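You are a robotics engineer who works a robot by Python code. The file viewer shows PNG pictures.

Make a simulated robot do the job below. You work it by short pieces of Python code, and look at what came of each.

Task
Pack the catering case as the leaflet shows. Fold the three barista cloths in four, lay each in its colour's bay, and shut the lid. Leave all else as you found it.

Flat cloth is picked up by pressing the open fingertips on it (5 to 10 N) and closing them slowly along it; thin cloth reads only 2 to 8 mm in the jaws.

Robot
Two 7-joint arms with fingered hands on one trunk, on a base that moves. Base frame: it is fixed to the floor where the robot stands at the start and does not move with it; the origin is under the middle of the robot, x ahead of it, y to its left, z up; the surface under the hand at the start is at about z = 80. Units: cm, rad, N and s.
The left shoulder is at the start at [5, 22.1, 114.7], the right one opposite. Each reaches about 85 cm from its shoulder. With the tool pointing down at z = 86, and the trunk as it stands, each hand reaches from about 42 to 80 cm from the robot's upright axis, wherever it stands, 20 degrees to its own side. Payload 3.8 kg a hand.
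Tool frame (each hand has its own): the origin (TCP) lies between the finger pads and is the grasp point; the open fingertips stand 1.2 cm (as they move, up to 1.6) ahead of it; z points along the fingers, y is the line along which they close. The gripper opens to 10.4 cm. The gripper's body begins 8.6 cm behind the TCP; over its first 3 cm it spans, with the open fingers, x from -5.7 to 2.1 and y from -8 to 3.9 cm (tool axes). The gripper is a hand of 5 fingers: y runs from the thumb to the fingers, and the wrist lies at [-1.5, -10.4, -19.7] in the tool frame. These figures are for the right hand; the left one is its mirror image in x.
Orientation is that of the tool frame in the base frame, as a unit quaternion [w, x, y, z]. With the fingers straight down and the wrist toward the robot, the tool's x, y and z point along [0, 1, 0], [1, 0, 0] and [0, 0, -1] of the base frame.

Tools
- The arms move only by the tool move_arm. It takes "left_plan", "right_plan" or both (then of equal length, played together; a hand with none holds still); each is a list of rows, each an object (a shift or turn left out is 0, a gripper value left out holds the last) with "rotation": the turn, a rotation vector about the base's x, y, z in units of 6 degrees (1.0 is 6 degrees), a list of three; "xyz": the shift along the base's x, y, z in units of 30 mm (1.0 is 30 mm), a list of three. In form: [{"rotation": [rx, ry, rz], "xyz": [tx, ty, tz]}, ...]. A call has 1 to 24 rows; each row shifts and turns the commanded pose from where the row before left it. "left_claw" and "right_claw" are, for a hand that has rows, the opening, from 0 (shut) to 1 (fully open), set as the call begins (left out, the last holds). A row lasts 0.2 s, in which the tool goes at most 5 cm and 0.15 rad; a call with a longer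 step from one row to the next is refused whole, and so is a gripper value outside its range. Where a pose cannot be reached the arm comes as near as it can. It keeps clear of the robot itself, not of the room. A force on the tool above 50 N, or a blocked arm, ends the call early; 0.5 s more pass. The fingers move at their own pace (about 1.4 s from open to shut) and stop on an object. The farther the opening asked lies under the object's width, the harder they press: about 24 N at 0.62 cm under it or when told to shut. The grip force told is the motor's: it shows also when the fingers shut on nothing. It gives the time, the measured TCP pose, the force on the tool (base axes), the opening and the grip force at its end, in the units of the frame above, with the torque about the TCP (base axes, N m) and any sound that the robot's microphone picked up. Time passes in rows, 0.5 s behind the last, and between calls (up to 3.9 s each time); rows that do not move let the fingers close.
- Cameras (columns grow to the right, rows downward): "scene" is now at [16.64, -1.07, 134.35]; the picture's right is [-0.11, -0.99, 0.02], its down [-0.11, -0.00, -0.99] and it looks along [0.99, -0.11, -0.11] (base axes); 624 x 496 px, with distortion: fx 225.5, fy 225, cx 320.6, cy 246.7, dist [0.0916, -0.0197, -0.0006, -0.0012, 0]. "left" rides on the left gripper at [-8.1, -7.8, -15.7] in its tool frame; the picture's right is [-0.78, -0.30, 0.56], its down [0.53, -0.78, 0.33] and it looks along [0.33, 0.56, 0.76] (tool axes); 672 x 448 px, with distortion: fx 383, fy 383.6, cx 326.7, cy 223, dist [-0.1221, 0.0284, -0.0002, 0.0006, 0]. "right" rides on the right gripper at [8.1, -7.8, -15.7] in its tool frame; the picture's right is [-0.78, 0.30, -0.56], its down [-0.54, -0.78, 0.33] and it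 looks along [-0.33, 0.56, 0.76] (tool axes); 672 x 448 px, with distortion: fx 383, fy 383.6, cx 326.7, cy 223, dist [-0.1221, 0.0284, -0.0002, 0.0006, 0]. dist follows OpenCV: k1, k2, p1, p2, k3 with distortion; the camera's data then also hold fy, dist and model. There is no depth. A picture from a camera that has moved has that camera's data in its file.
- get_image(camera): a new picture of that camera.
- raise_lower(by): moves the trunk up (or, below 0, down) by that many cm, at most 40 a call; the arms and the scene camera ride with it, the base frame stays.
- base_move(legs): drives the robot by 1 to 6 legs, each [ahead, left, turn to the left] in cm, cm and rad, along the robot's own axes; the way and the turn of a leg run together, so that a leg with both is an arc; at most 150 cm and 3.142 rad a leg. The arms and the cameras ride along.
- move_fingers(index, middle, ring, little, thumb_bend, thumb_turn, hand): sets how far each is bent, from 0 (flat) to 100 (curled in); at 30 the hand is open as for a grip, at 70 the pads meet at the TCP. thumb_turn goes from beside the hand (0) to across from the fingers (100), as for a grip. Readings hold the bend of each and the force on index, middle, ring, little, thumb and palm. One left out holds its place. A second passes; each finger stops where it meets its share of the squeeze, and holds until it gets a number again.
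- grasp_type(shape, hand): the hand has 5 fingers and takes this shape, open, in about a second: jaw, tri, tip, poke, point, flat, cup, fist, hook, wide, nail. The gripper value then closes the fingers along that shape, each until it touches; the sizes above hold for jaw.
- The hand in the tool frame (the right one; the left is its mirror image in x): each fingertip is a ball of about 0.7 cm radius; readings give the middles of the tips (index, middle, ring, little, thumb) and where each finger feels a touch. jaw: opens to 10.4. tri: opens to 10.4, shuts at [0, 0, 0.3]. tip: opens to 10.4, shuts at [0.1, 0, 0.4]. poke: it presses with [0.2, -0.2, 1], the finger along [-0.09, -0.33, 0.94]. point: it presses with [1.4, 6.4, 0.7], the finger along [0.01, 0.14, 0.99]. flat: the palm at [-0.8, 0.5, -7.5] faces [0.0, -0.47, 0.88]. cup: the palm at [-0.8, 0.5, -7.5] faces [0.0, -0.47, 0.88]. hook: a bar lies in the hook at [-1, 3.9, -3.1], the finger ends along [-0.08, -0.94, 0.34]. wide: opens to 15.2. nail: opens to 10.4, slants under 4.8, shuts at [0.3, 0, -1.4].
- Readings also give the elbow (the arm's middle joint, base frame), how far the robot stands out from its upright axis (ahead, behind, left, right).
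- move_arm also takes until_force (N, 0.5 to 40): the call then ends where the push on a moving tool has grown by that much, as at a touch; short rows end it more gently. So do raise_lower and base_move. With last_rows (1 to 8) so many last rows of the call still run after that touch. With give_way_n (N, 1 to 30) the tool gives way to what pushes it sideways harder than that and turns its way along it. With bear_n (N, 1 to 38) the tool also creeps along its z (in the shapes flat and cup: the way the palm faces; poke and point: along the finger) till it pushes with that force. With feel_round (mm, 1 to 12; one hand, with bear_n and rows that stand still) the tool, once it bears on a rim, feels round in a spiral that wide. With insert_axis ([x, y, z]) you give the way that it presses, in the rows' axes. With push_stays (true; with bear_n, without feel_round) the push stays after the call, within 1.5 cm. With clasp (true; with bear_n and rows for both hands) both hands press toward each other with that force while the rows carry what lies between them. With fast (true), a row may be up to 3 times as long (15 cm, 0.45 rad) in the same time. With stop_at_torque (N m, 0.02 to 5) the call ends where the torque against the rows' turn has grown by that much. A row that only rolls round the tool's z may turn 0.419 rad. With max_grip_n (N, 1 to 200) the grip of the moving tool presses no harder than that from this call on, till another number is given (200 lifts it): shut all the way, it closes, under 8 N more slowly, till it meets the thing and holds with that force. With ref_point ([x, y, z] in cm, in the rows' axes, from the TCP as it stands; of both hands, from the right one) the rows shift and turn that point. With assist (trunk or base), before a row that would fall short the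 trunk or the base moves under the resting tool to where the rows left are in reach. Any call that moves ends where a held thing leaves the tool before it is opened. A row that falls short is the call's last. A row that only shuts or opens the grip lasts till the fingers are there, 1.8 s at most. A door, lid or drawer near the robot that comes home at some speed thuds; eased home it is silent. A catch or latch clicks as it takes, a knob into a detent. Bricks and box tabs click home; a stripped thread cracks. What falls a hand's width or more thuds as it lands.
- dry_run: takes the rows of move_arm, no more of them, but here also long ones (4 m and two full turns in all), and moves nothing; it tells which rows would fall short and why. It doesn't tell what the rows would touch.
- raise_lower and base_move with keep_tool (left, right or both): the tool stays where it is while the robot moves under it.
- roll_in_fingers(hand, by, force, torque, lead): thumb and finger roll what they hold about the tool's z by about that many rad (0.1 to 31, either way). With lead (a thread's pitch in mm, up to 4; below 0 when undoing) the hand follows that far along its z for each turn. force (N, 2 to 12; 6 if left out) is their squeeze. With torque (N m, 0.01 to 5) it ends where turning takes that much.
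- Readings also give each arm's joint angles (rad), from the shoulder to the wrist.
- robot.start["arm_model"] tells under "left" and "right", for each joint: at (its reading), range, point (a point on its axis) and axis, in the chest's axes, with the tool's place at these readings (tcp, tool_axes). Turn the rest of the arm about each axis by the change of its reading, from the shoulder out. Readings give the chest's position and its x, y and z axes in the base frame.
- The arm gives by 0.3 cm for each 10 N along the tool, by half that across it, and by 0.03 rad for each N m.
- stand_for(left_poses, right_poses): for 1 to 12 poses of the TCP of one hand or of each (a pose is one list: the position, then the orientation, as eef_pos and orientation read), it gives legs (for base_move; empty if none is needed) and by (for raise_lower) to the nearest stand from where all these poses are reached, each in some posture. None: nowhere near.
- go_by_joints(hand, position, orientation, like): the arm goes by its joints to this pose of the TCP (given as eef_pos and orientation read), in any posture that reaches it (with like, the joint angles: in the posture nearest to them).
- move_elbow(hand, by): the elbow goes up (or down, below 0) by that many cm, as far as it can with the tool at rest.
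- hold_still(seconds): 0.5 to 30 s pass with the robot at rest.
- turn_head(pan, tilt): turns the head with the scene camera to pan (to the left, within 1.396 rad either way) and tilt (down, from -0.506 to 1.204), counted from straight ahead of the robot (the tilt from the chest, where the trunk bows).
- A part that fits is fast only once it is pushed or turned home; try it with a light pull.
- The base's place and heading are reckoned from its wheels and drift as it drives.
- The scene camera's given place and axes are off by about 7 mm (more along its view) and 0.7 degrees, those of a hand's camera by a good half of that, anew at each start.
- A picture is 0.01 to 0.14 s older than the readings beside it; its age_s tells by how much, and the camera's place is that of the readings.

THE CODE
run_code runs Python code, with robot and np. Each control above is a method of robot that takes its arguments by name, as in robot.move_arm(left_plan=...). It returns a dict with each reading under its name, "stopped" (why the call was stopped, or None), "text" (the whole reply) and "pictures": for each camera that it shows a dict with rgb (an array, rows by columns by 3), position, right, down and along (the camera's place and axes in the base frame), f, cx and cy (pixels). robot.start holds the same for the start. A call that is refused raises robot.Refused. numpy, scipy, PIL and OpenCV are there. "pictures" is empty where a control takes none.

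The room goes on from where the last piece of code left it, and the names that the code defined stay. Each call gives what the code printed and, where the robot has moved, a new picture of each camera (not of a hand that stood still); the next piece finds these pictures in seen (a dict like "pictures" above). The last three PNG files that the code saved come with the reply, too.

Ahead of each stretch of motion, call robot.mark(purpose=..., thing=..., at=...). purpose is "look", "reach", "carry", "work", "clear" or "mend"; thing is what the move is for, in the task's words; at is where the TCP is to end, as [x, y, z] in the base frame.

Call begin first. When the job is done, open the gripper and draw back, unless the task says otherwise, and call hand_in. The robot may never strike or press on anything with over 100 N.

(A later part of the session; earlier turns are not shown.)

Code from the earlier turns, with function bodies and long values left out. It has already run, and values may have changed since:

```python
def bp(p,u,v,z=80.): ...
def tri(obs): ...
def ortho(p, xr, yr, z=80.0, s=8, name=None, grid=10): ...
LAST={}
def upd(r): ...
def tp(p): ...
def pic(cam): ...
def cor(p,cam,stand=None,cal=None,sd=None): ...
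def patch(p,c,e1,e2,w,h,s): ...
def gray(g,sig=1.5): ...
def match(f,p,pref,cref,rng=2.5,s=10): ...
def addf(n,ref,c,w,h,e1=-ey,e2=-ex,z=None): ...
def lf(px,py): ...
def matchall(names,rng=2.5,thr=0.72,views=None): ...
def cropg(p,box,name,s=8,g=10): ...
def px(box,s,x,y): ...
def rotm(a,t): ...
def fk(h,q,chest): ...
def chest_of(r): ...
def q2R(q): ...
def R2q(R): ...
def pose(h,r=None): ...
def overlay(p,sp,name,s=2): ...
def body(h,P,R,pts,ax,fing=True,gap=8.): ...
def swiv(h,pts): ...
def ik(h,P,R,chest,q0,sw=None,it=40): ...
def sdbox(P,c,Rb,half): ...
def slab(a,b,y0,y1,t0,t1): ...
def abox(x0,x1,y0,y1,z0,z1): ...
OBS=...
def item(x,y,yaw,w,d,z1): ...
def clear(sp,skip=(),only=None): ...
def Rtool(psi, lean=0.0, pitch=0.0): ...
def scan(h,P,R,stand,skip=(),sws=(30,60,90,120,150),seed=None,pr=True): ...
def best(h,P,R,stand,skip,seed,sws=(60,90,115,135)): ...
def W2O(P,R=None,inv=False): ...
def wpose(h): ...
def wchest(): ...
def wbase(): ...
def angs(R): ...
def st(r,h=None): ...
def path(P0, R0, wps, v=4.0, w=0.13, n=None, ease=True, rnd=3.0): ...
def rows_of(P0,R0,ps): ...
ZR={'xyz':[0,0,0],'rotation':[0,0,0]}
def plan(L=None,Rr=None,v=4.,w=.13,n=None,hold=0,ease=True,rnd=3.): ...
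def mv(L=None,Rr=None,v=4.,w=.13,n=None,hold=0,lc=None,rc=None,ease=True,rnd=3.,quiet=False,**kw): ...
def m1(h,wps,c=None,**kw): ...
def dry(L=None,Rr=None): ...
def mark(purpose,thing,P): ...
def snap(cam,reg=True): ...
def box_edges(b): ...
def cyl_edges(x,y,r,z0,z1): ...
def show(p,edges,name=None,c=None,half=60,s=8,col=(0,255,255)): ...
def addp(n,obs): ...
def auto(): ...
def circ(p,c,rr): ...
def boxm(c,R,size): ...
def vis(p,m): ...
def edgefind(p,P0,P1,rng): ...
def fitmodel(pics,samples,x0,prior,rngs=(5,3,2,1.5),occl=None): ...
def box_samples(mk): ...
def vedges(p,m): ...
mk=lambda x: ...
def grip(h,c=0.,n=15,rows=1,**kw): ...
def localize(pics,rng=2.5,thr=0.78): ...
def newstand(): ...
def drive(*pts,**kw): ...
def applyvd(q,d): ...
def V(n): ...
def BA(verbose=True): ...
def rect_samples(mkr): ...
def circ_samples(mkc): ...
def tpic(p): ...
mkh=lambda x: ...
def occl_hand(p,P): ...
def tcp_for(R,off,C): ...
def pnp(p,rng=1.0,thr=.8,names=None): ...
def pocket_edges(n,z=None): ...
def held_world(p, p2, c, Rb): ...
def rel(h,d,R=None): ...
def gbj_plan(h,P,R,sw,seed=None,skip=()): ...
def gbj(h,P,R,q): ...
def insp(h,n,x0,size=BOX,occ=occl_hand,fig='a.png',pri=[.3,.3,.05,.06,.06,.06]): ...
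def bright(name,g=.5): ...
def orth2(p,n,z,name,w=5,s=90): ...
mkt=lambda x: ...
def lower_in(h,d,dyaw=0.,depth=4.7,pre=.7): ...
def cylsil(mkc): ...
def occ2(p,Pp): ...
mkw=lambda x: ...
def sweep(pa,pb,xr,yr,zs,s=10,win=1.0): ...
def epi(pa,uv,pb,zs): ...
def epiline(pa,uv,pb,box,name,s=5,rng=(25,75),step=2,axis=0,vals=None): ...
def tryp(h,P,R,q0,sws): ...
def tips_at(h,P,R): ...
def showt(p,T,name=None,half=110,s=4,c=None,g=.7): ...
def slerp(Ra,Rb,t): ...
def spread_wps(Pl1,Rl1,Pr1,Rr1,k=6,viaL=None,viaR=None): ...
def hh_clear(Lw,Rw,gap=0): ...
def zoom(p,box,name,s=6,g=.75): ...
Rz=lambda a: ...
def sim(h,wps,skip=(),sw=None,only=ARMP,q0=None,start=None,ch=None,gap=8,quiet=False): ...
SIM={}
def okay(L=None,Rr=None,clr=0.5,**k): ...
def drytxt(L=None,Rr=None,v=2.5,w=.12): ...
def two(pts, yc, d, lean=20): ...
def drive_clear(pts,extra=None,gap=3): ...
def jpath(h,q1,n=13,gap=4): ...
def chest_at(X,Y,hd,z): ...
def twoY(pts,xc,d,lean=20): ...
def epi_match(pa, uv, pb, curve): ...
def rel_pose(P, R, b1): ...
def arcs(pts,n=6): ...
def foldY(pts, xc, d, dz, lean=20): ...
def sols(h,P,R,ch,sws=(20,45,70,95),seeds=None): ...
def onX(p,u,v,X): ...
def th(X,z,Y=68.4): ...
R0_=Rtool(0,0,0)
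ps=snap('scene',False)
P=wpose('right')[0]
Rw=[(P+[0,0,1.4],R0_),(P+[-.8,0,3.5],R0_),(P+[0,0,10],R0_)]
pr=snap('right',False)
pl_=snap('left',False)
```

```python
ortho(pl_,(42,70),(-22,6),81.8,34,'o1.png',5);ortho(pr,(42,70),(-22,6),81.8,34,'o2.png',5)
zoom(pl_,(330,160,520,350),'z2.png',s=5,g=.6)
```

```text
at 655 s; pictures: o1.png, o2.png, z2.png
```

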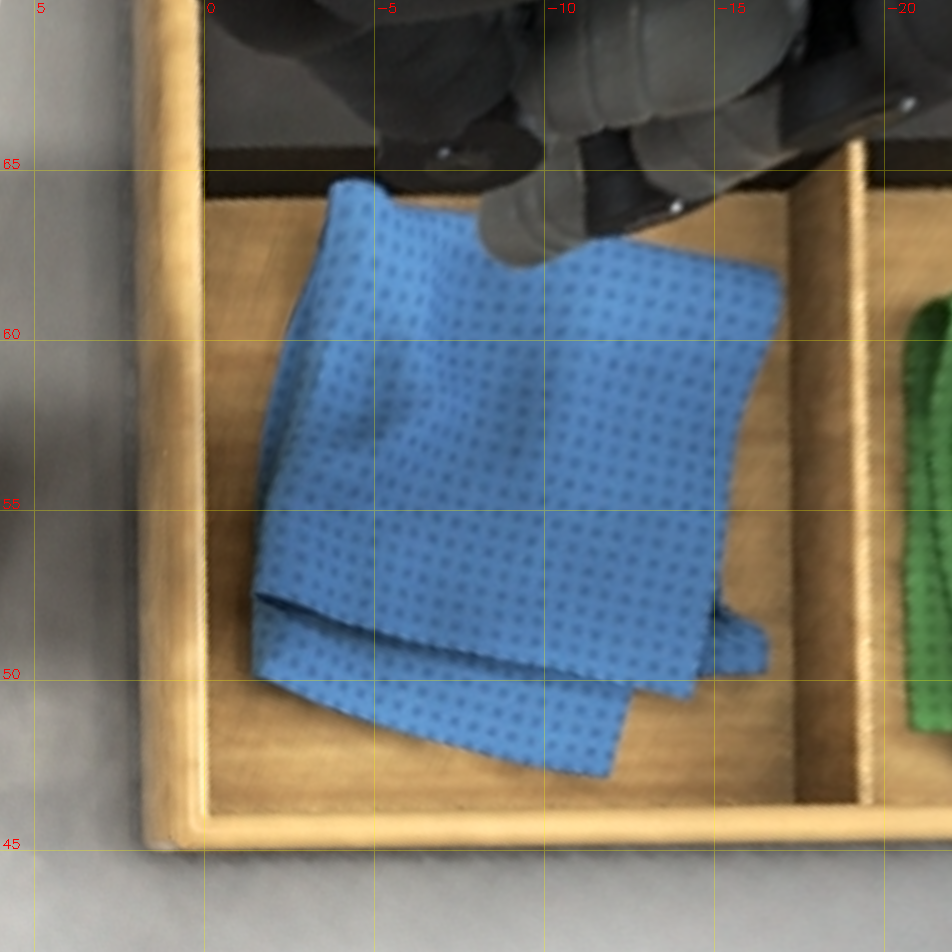

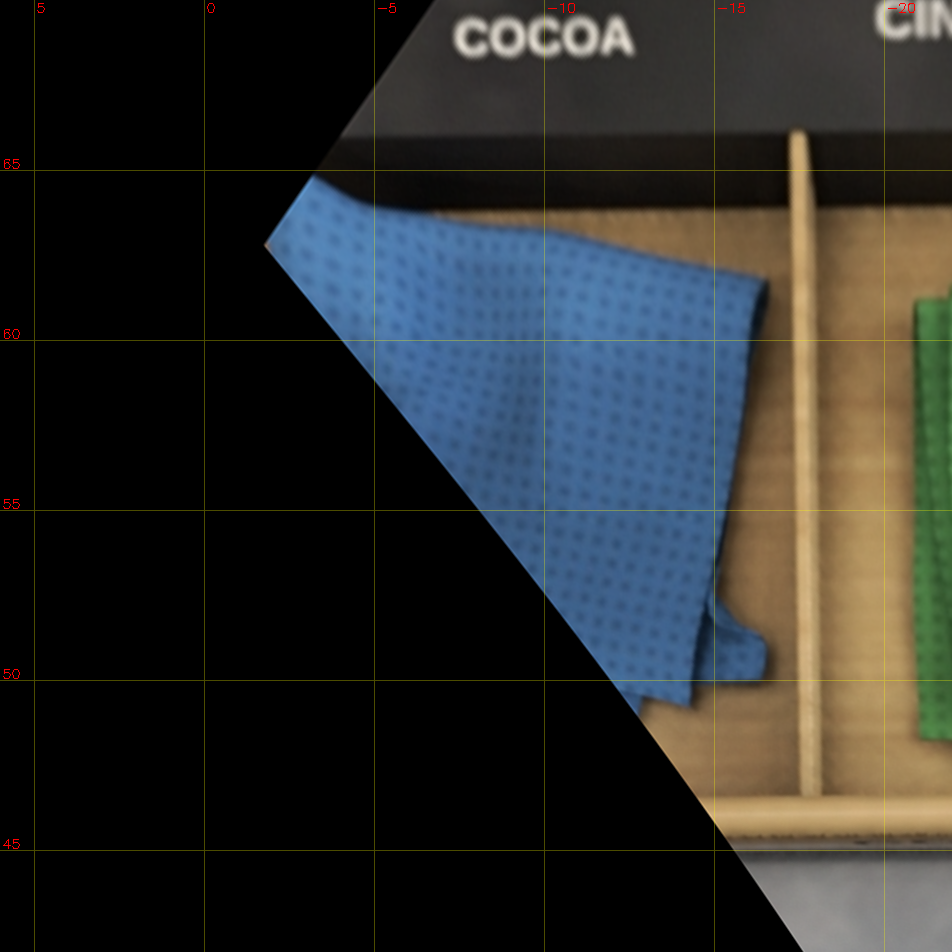

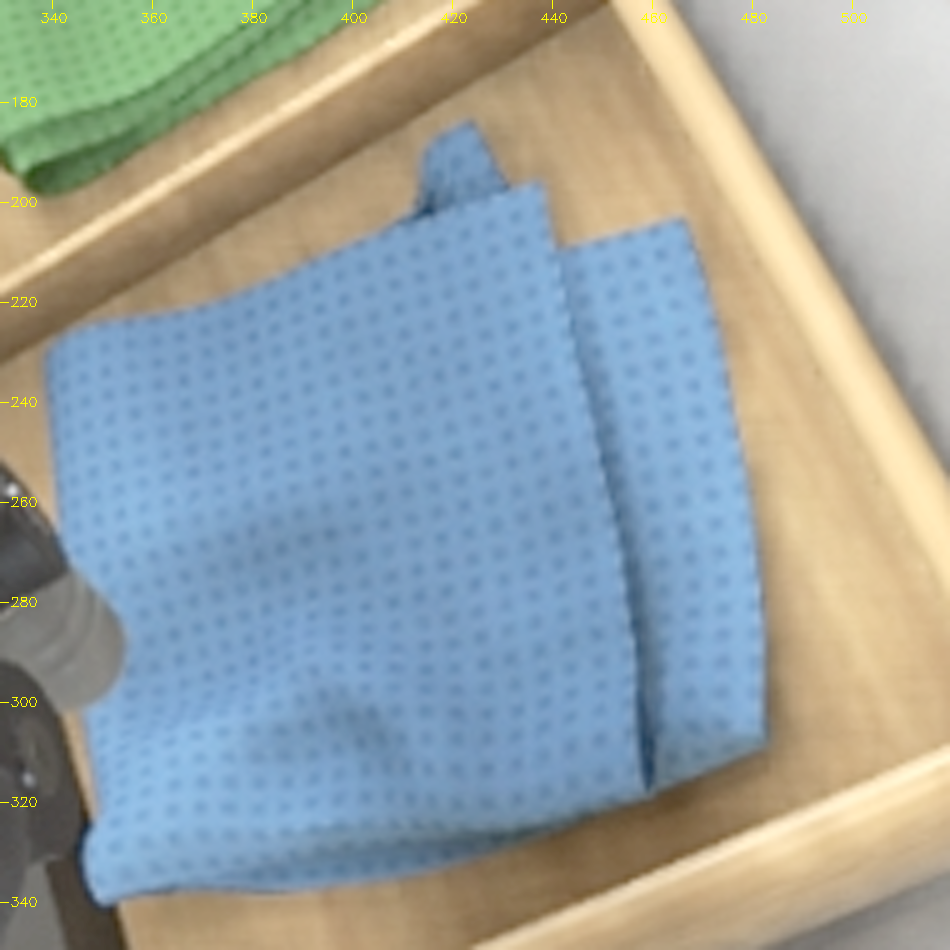

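```python
b=wbase()
Lw=[(np.array([b[0]+45,b[1]+18,106.]),Rtool(-25,0,0))]
Rw=[(np.array([b[0]+50,b[1]-19,101.]),R0_),(np.array([b[0]+44,b[1]-26,104.]),R0_)]
pts=[(8,-118,0)]
if okay(Lw,Rw,gap=3):
    mark('reach','pink cloth',[52,-144,104])
    mv(Lw,Rw,v=3.5)
    print(LAST['stands out'])
    if drive_clear(arcs(pts),gap=3)>3 and LAST['stands out'][3]<60:
        upd(robot.grasp_type(shape='tri',hand='left'))
        drive(*pts)
        ps=snap('scene');pl_=snap('left');pr=snap('right')
        localize([ps,pl_,pr],3.)
        ps=V(ps['name']);pl_=V(pl_['name']);pr=V(pr['name'])
        print(wbase(),wpose('left')[0],wpose('right')[0])
        ortho(ps,(30,100),(-175,-50),80,8,'o3.png',10)
```

```text
sim left worst (10.1, 'hand', 'leaflet', array([ 52.3,   0.4, 103.1])) err 0.0 margin 0.31 min|q6| 1.24 q [ 1.36  1.19 -1.    2.21  1.31 -1.3   0.54] sw 78
sim right worst (13.0, 'hand', 'cF', array([ 50.7, -28.8,  94.9])) err 0.0 margin 0.19 min|q6| 1.19 q [ 1.78  1.45 -1.52  2.32  1.19 -1.28  0.94] sw 88
t 657.3 stopped: None | base [ -2.56 -12.71  -0.  ] chest [ -2.7 -13.  119.1]
  left [ 42.54   5.39 106.11] [-25.2   0.2  -0.1] F [ 0.3 -0.8  0.1] gap 0.03 grip 0.1 ff [0.0, 0.0, 0.0, 0.1, 0.0, 0.0] 
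     q [ 1.4   1.2  -1.04  2.2   1.33 -1.29  0.54] sw 79 clr (16.9, 'hand', 'leaflet')
  right [ 41.53 -38.61 103.94] [-0.1 -0.  -0.2] F [ 0.7 -0.6  0. ] gap 3.0 grip 0.1 ff [0.0, 0.0, 0.0, 0.0, 0.0, 0.1] 
     q [ 1.74  1.44 -1.47  2.32  1.18 -1.29  0.94] sw 88 clr (20.9, 'hand', 'cF')
  > left joints allow a turn about the tool's z of: [3.316, -2.793]
  > right joints allow a turn about the tool's z of: [2.269, -3.665]
  > stops so far: 1
[50.4, 37.3, 55.7, 57.4]
drive clearance (15.7, 'fing', 'leaflet', array([ -2.6, -12.7,  -0. ]))
t 664.8 stopped: None | base [   7.6  -115.15   -0.03] chest [   7.3 -115.1  119.1]
  left [ 53.09 -98.16 106.23] [-27.2   0.   -0.2] F [-0.6 -0.  -1.8] gap 9.66 grip 0.0 ff [0.0, 0.1, 0.0, 0.1, 0.0, 0.1] 
     q [ 1.4   1.2  -1.04  2.2   1.33 -1.3   0.53] sw 79 clr (29.3, 'hand', 'table')
  right [  50.66 -142.12  103.89] [-1.6 -0.1 -0.1] F [-0.7  0.1  0.8] gap 3.0 grip 0.0 ff [0.1, 0.0, 0.1, 0.0, 0.2, 0.1] 
     q [ 1.74  1.44 -1.47  2.32  1.19 -1.29  0.93] sw 87 clr (26.9, 'hand', 'table')
  > stops so far: 1
loc [-0.628, -2.481, -0.011] [('S279', 1)] med 0.0 max 0.0
(np.float64(6.127211213375209), np.float64(-116.8119877375262), np.float64(-0.027767961582543375)) [ 51.61 -99.82 106.23] [  49.18 -143.78  103.89]
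at 667 s; pictures: scene, right, left, o3.png
```

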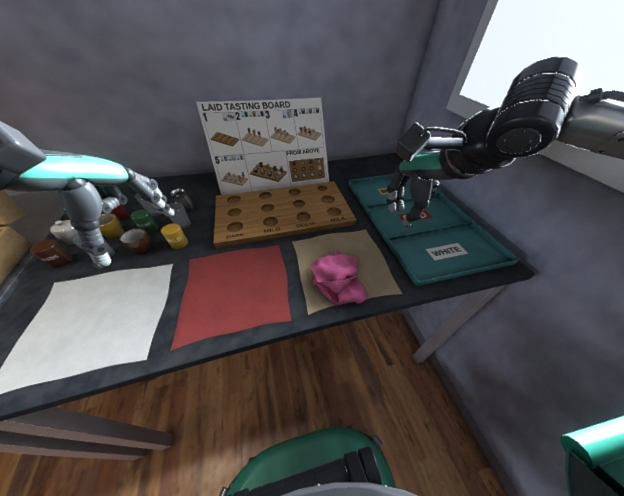

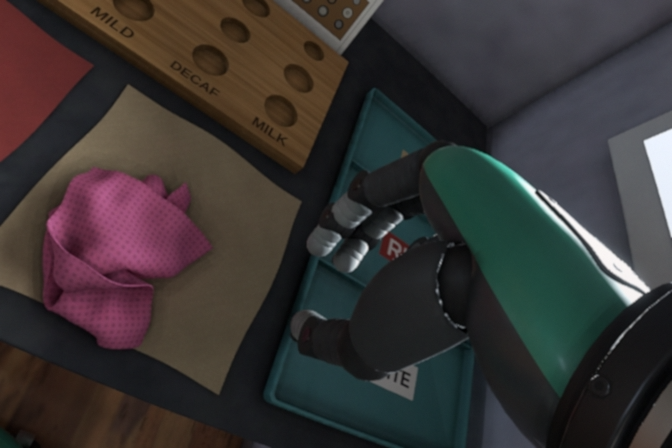

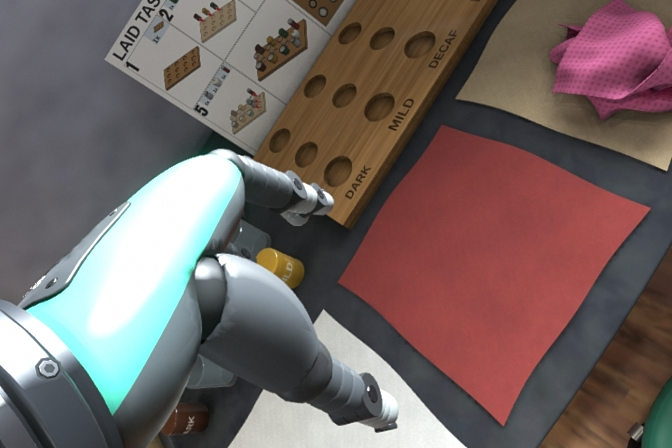

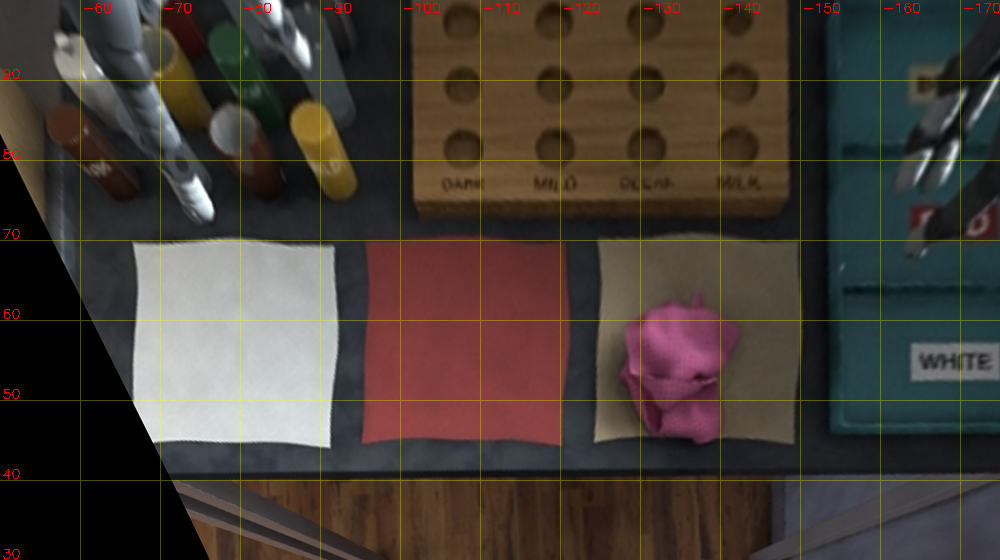

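```python
zoom(pr,(25,150,235,365),'z1.png',s=5,g=.55);zoom(pl_,(530,0,672,135),'z2.png',s=7,g=.55);zoom(ps,(300,240,380,315),'z3.png',s=12,g=.55)
```

```text
at 667 s; pictures: z1.png, z2.png, z3.png
```

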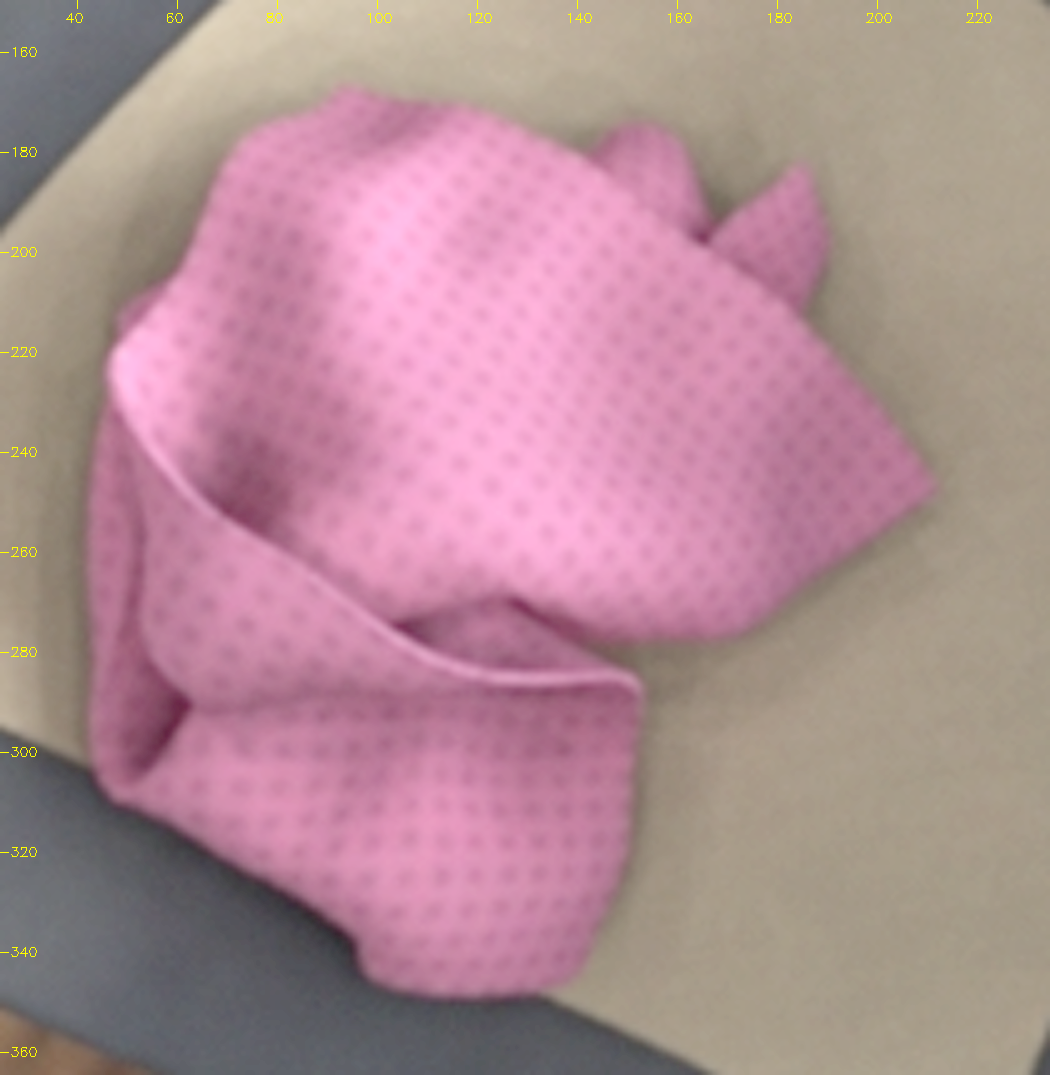

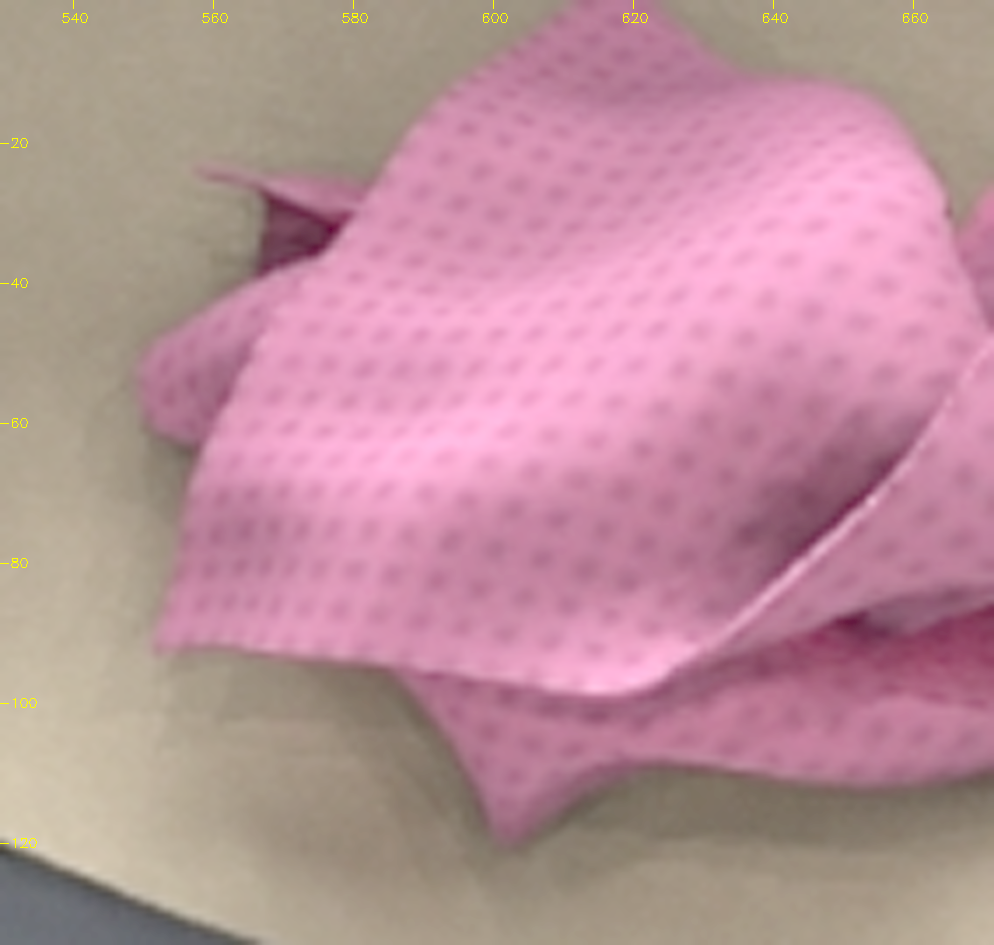

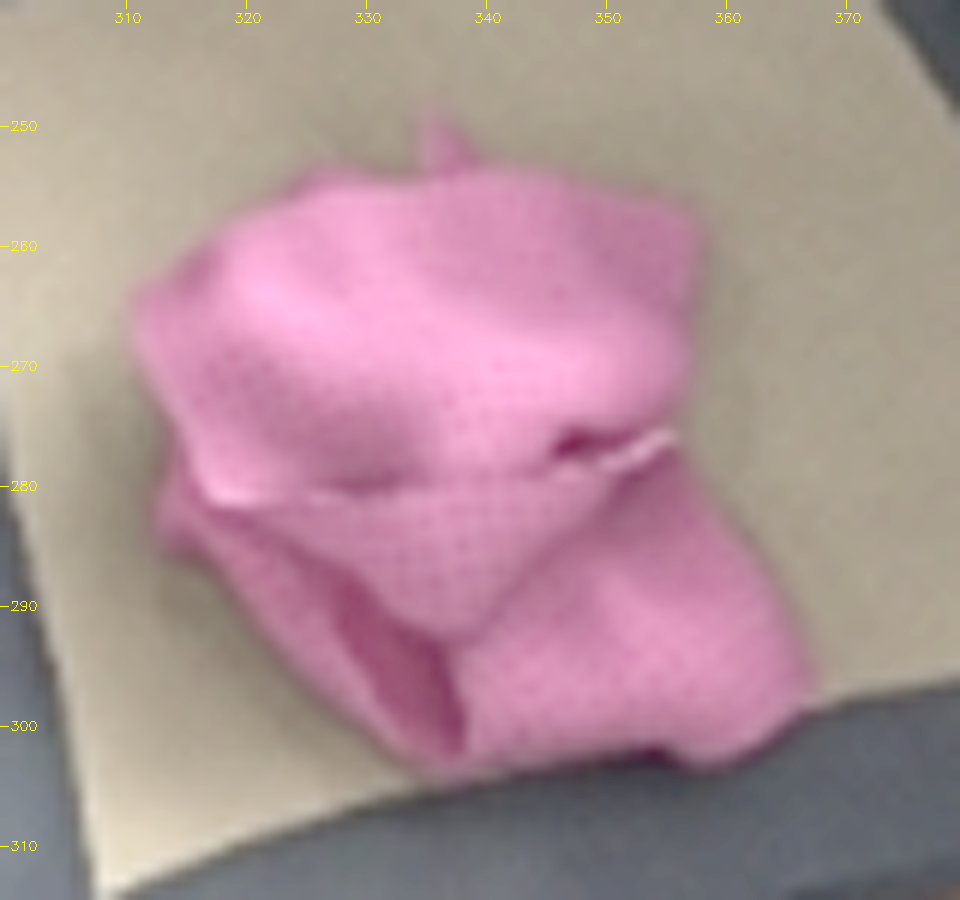

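```python
def T3(n,*obs):
    X,e=tri(obs);print(n,np.round(X,1),[x.tolist() for x in e]);return X
c2=T3('c2',(pr,186,182),(pl_,557,24),(ps,336,249))
c3=T3('c3',(pr,94,167),(pl_,551.5,93),(ps,310.5,264.5))
c4=T3('c4',(pl_,602,120),(ps,313,285))
c1=T3('c1',(pr,212,247),(ps,358,257))
T3('c2 lower edge',(pr,190,200),(pl_,567,27))
print('c2 upper edge',epi_match(pr,(167,197),pl_,[(557,24),(570,24),(582,25),(590,26)]))
print('c2 lower edge',epi_match(pr,(190,200),pl_,[(557,24),(567,27),(567,39)]),epi_match(pr,(185,211),pl_,[(557,24),(567,27),(567,39),(575,45)]))
T3('hem peak',(pr,47,222),(pl_,620,98),(ps,317,281))
T3('hem2',(pr,152,287),(ps,356,276))
T3('mat corner',(pr,129,85),(pl_,456,99));T3('red corner',(pr,93,65),(pl_,442,125))
T3('mat near right',(pr,220,393),(ps,402,294))
ortho(pr,(36,72),(-155,-120),80.5,25,'o1.png',5)
```

```text
c2 [  61.8 -136.4   82.4] [[1.1, 2.4], [0.9, 0.4], [-1.0, -0.7]]
c3 [  58.4 -128.1   81.4] [[0.4, 1.0], [0.1, -0.3], [-0.4, -0.1]]
c4 [  52.6 -127.5   79.8] [[-0.2, -0.4], [-0.1, 0.2]]
c1 [  57.2 -141.8   82.2] [[-0.1, -0.1], [0.0, 0.0]]
c2 lower edge [  61.4 -137.6   80.7] [[0.4, -0.6], [0.5, 0.3]]
c2 upper edge (array([  58.5, -135.4,   84. ]), np.float64(0.0), array([581.,  25.]))
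c2 lower edge (array([  61.5, -137.6,   80.4]), np.float64(0.0), array([567.,  29.])) (array([  61.2, -137.8,   77.8]), np.float64(0.0), array([571.,  42.]))
hem peak [  51.1 -128.2   83.5] [[0.6, -1.1], [0.7, 0.0], [0.0, 0.2]]
hem2 [  50.4 -138.5   83.1] [[-0.1, -0.2], [0.1, 0.0]]
mat corner [  70.3 -124.8   79.7] [[-0.5, 0.7], [-0.7, -0.5]]
red corner [  69.7 -120.6   80. ] [[-0.4, 0.5], [-0.4, -0.3]]
mat near right [  44.9 -149.7   78.9] [[0.1, 0.1], [-0.1, 0.0]]
at 667 s; pictures: o1.png
```

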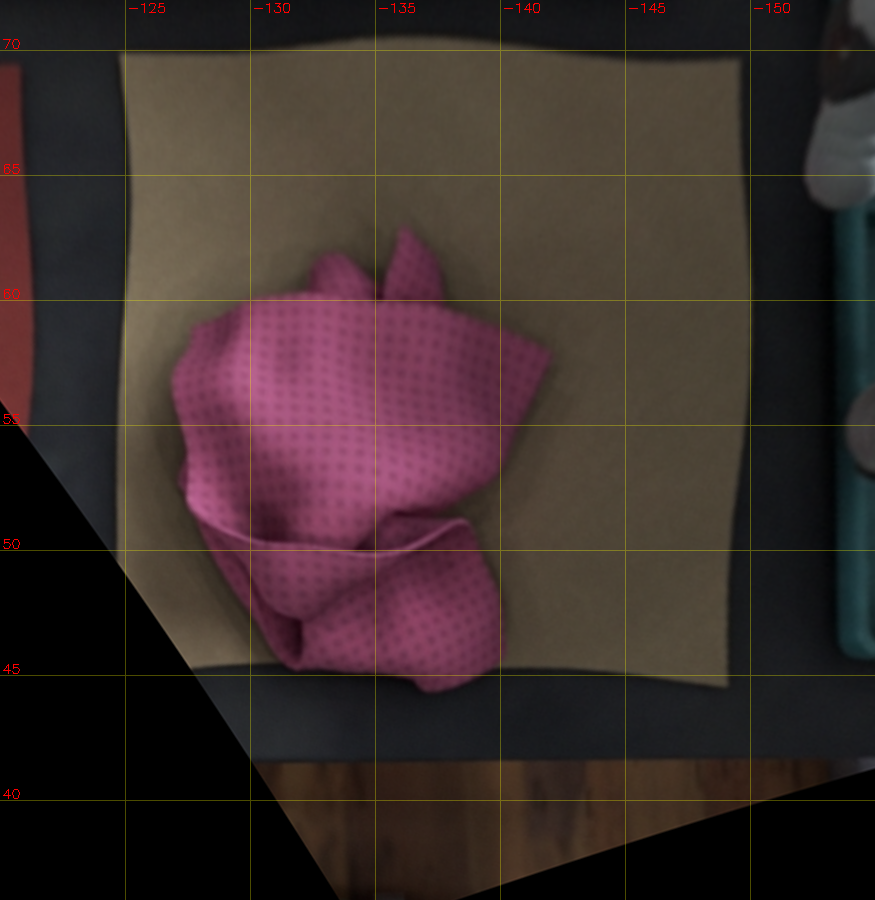

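```python
OBS['wallR']=(np.array([60,-190,125.]),np.eye(3),np.array([150,6,125.]))
OBS['board']=(np.array([87,-124,82.]),np.eye(3),np.array([15,24,2.]))
OBS['bottles']=(np.array([88,-78,86.]),np.eye(3),np.array([14,17,6.5]))
OBS['teal']=(np.array([78,-168,81.]),np.eye(3),np.array([33,15,1.5]))
b=wbase();pts=[(18,-118,b[2])]
Rg=Rtool(-90,-28);Pg=np.array([60.7,-136.9,82.3])
ch=chest_at(18,-118,np.degrees(b[2]),119.1)
P0,R0=wpose('left');Lw=[(Pg-Rg[:,2]*13,Rg),(Pg-Rg[:,2]*6,Rg),(Pg,Rg)]
sim('left',Lw,start=(P0+[11.9,-1.2,0],R0),ch=ch,gap=3)
if drive_clear(arcs(pts),gap=9)>3 and SIM['left']['err']<.3:
    mark('reach','corner of the pink cloth',Pg)
    drive(*pts)
    if okay(L=Lw[:2],gap=3): mv(L=Lw[:2],v=3.5,lc=.32)
```

```text
sim left worst (3.8, 'hand', 'table', array([  60.7, -136.9,   82.3])) err 4.0 margin 0.0 min|q6| 1.24 q [ 1.17 -0.22 -1.2   0.57  1.71 -1.29 -0.81] sw 55
drive clearance (10.1, 'elbow', 'wallR', array([  17.7, -118. ,   -0. ]))
at 667 s; pictures: none, as the robot has not moved
```

```python
pts=[(19,-121,b[2])]
Rg=Rtool(-90,-25)
ch=chest_at(19,-121,np.degrees(b[2]),119.1)
P0,R0=wpose('left');Lw=[(np.array([62,-128,97.]),Rtool(-75,-12)),(Pg-Rg[:,2]*5.5,Rg),(Pg,Rg)]
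sim('left',Lw,start=(P0+[12.9,-4.2,0],R0),ch=ch,gap=3)
if drive_clear(arcs(pts),gap=9)>3 and SIM['left']['err']<.3:
    mark('reach','corner of the pink cloth',Pg)
    drive(*pts)
    if okay(L=Lw[:2],gap=3): mv(L=Lw[:2],v=3.5,lc=.32)
```

```text
sim left worst (4.0, 'hand', 'table', array([  60.7, -136.9,   82.3])) err 0.0 margin 0.33 min|q6| 1.17 q [ 1.14  0.   -1.29  0.94  1.73 -1.22 -0.69] sw 61
drive clearance (7.1, 'elbow', 'wallR', array([  18.9, -121. ,   -0. ]))
t 669.4 stopped: None | base [  18.98 -120.77   -0.03] chest [  18.7 -120.8  119. ]
  left [  64.48 -104.06  106.2 ] [-27.2   0.1  -0.4] F [ 1.4 -0.6  0.1] gap 9.66 grip 0.1 ff [0.0, 0.1, 0.0, 0.1, 0.1, 0.0] 
     q [ 1.4   1.2  -1.04  2.2   1.33 -1.3   0.53] sw 79 clr (19.3, 'hand', 'bottles')
  right [  62.03 -148.02  103.88] [-1.6 -0.1 -0.2] F [-0.  -0.7  0.5] gap 3.0 grip 0.0 ff [0.1, 0.0, 0.0, 0.0, 0.0, 0.1] 
     q [ 1.74  1.44 -1.47  2.32  1.19 -1.29  0.93] sw 87 clr (7.2, 'elbow', 'wallR')
  > stops so far: 1
sim left worst (6.2, 'hand', 'board', array([  63. , -136.9,   87.3])) err 0.01 margin 0.33 min|q6| 1.17 q [ 1.23 -0.02 -1.25  0.9   1.76 -1.3  -0.66] sw 62
t 673.5 stopped: None | base [  18.96 -120.76   -0.03] chest [  18.7 -120.9  119. ]
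  left [  62.95 -136.89   87.11] [-90.1  25.1   0.1] F [-0.6 -0.7  0.3] gap 3.12 grip 0.0 ff [0.1, 0.0, 0.0, 0.1, 0.1, 0.0] 
     q [ 1.22 -0.02 -1.23  0.89  1.75 -1.3  -0.67] sw 61 clr (6.1, 'hand', 'board')
  > left joints allow a turn about the tool's z of: [0.349, -2.269]
  > stops so far: 1
at 674 s; pictures: scene, right, left
```

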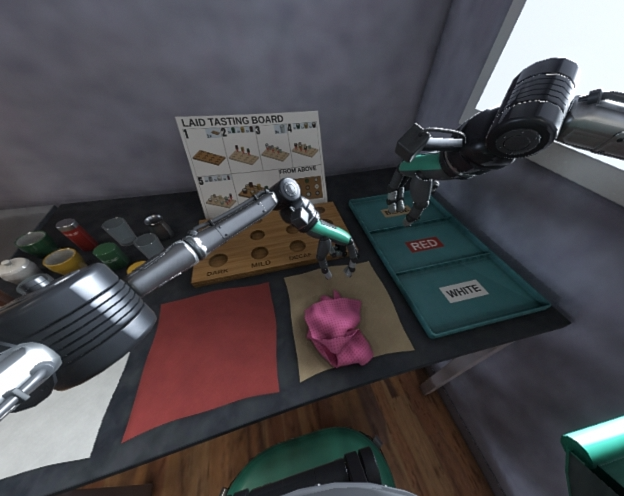

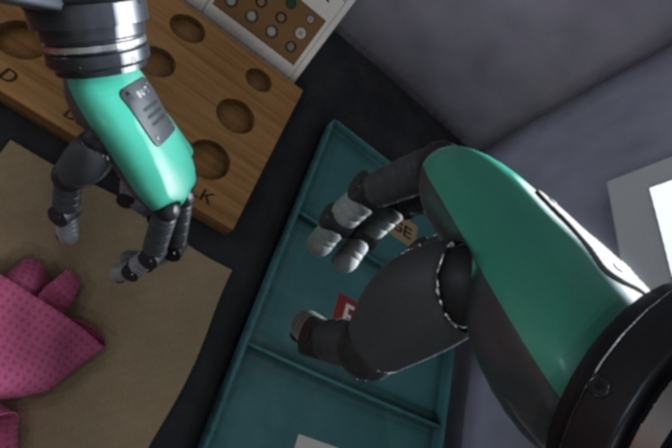

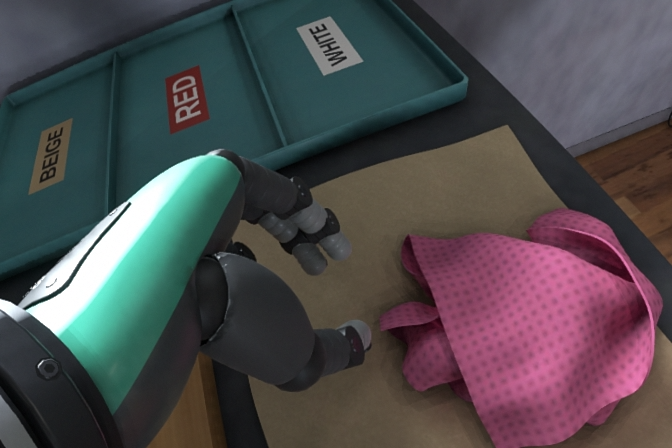

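```python
ps=snap('scene',False);pl_=snap('left',False);pr=snap('right',False)
zoom(pl_,(320,220,480,410),'z1.png',s=6,g=.55);zoom(pr,(0,230,130,370),'z2.png',s=7,g=.55);zoom(ps,(300,255,370,330),'z3.png',s=12,g=.55)
```

```text
at 674 s; pictures: z1.png, z2.png, z3.png
```

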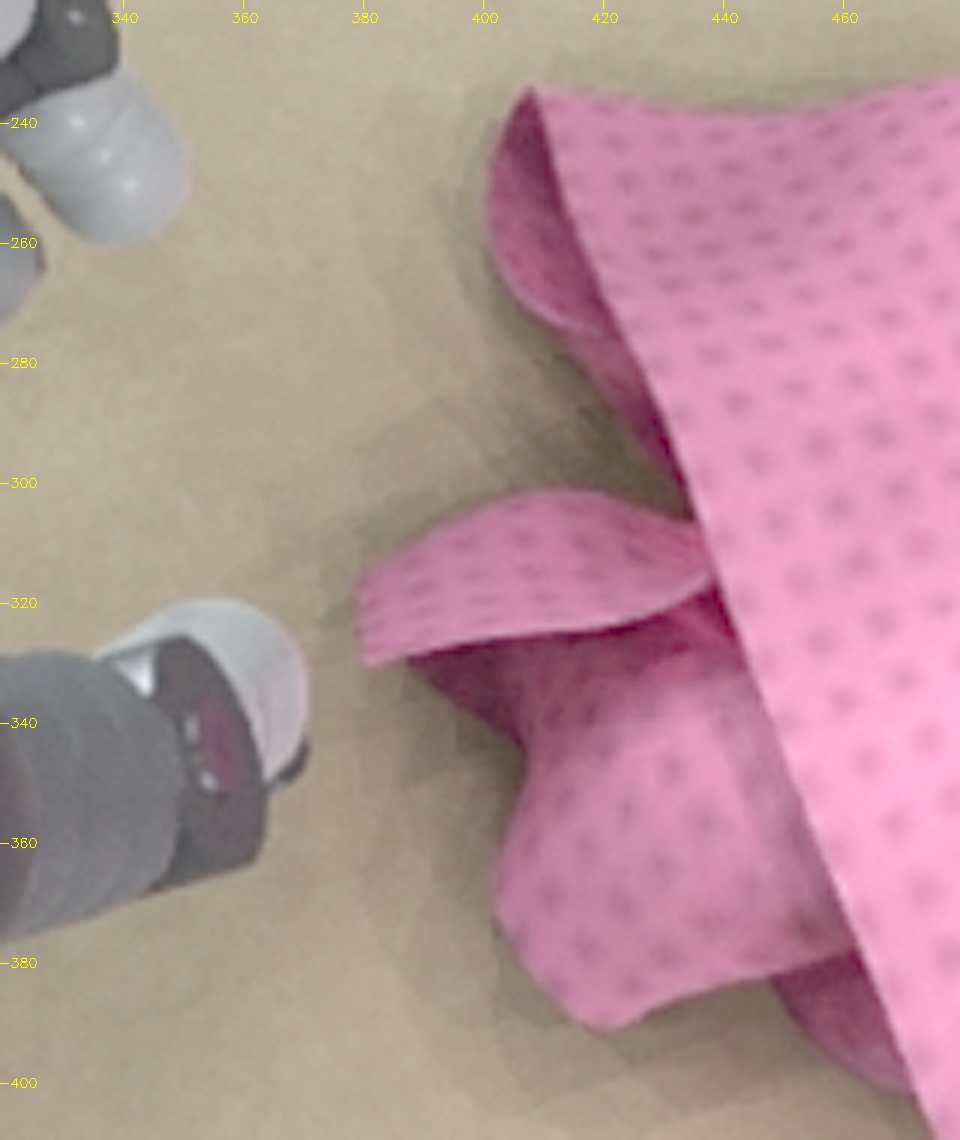

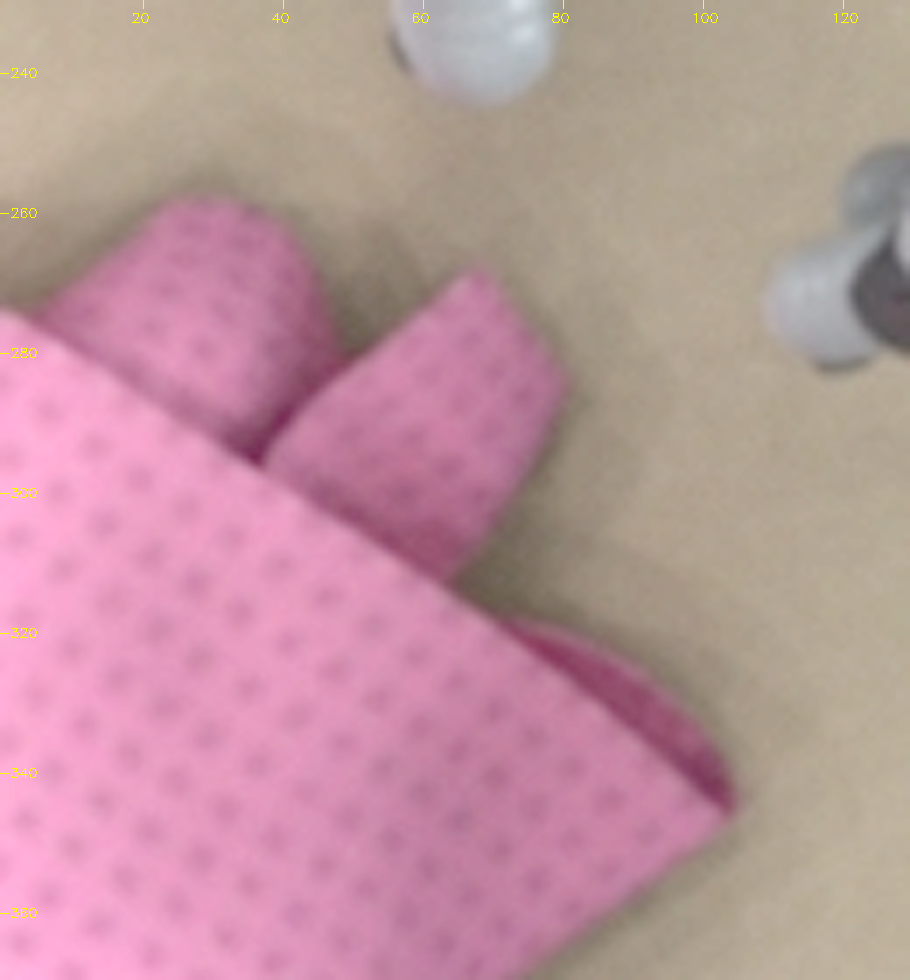

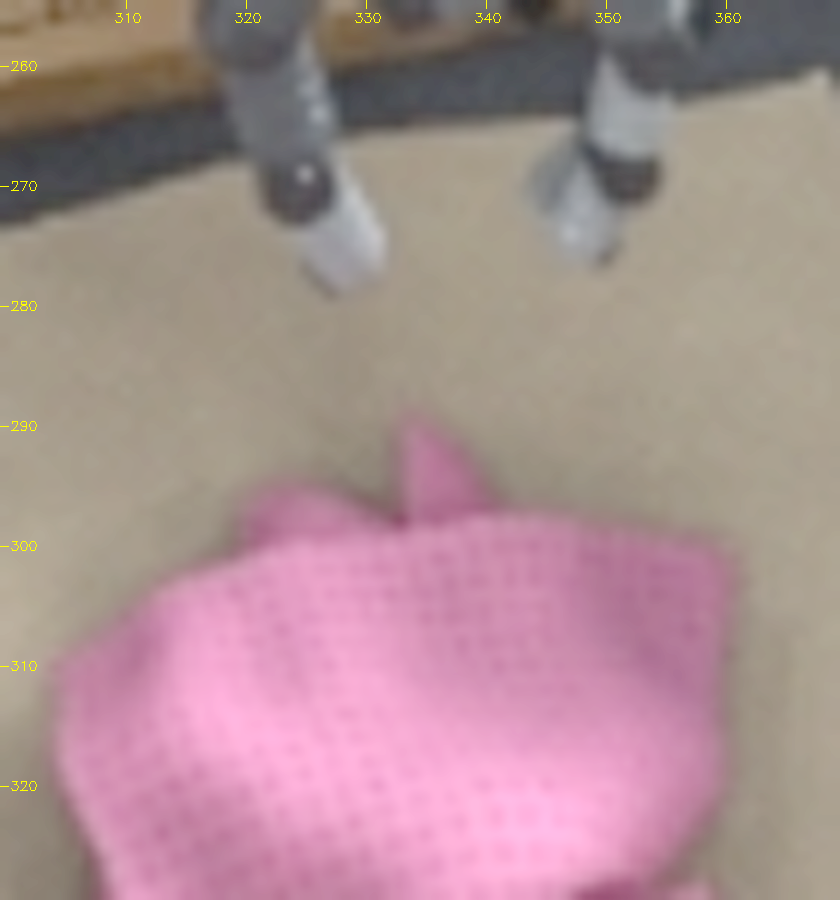

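```python
c2=T3('tip',(pl_,380,330.5),(pr,68,267),(ps,334,288.5))
T3('tip2',(pl_,380,330.5),(pr,68,267))
up=[(380,330.5),(400,326),(420,324),(432,319),(439,313)]
for uv in[(57,276),(47,284),(38,294)]: print('upper',epi_match(pr,uv,pl_,up))
print('lower',epi_match(pr,(81,284),pl_,[(380,330.5),(379,317),(395,306),(412,301)]))
print('hem',epi_match(pr,(37,296),pl_,[(408,234),(425,280),(440,318),(460,372)]),epi_match(pr,(64,313),pl_,[(408,234),(425,280),(440,318),(460,372)]))
T3('bulge',(pl_,405,380),(pr,30,258),(ps,323,294.5))
T3('c1',(pl_,408,234),(pr,105,346),(ps,361,301))
print(LAST['left_fingertips'])
```

```text
tip [  61.2 -136.    82.9] [[-1.6, -1.6], [-0.5, 0.7], [-0.4, 0.1]]
tip2 [  61.2 -136.    82.9] [[-1.5, -0.3], [-1.0, 0.5]]
upper (array([  60.2, -135.7,   83.1]), np.float64(0.1), array([397., 327.]))
upper (array([  59.2, -135.5,   83.1]), np.float64(0.3), array([413., 325.]))
upper (array([  58.2, -135.4,   83.3]), np.float64(0.1), array([431., 319.]))
lower (array([  60.8, -137.5,   80.8]), np.float64(3.2), array([379., 317.]))
hem (array([  57.9, -135.6,   84.5]), np.float64(0.3), array([436., 307.])) (array([  57.7, -137.9,   84.4]), np.float64(0.0), array([421., 270.]))
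bulge [  60.7 -133.1   82. ] [[1.0, -1.8], [1.3, -0.5], [-0.5, 0.1]]
c1 [  56.9 -141.8   81.8] [[-1.8, -0.1], [-1.7, 0.4], [0.2, -0.0]]
[[-0.81, 2.29, 0.45], [0.88, 2.35, 0.47], [2.55, -0.68, -5.49], [3.59, -0.8, -6.2], [0.0, -2.43, 0.25]]
at 674 s; pictures: none, as the robot has not moved
```

```python
Pg=np.array([59.85,-136.85,82.55])
w=[(Pg-Rg[:,2]*2.5,Rg),(Pg,Rg)]
if okay(L=w,gap=3): mv(L=w,v=1.2,until_force=3)
pl_=snap('left',False);pr=snap('right',False)
zoom(pl_,(270,190,450,410),'z1.png',s=5,g=.55);zoom(pr,(0,200,160,370),'z2.png',s=6,g=.55)
```

```text
sim left worst (4.3, 'hand', 'table', array([  59.8, -136.8,   82.6])) err 0.0 margin 0.41 min|q6| 1.21 q [ 1.12  0.03 -1.28  1.01  1.7  -1.21 -0.64] sw 61
t 676.3 stopped: None | base [  18.96 -120.76   -0.03] chest [  18.7 -120.9  119. ]
  left [  59.92 -136.65   82.87] [-90.   24.9   0.1] F [ 0.2 -0.6  0.6] gap 3.12 grip 0.1 ff [0.1, 0.0, 0.1, 0.0, 0.1, 0.0] 
     q [ 1.12  0.03 -1.27  1.02  1.69 -1.22 -0.64] sw 60 clr (4.4, 'hand', 'table')
  > left joints allow a turn about the tool's z of: [0.524, -2.269]
  > stops so far: 1
at 676 s; pictures: scene, left, z1.png, z2.png
```

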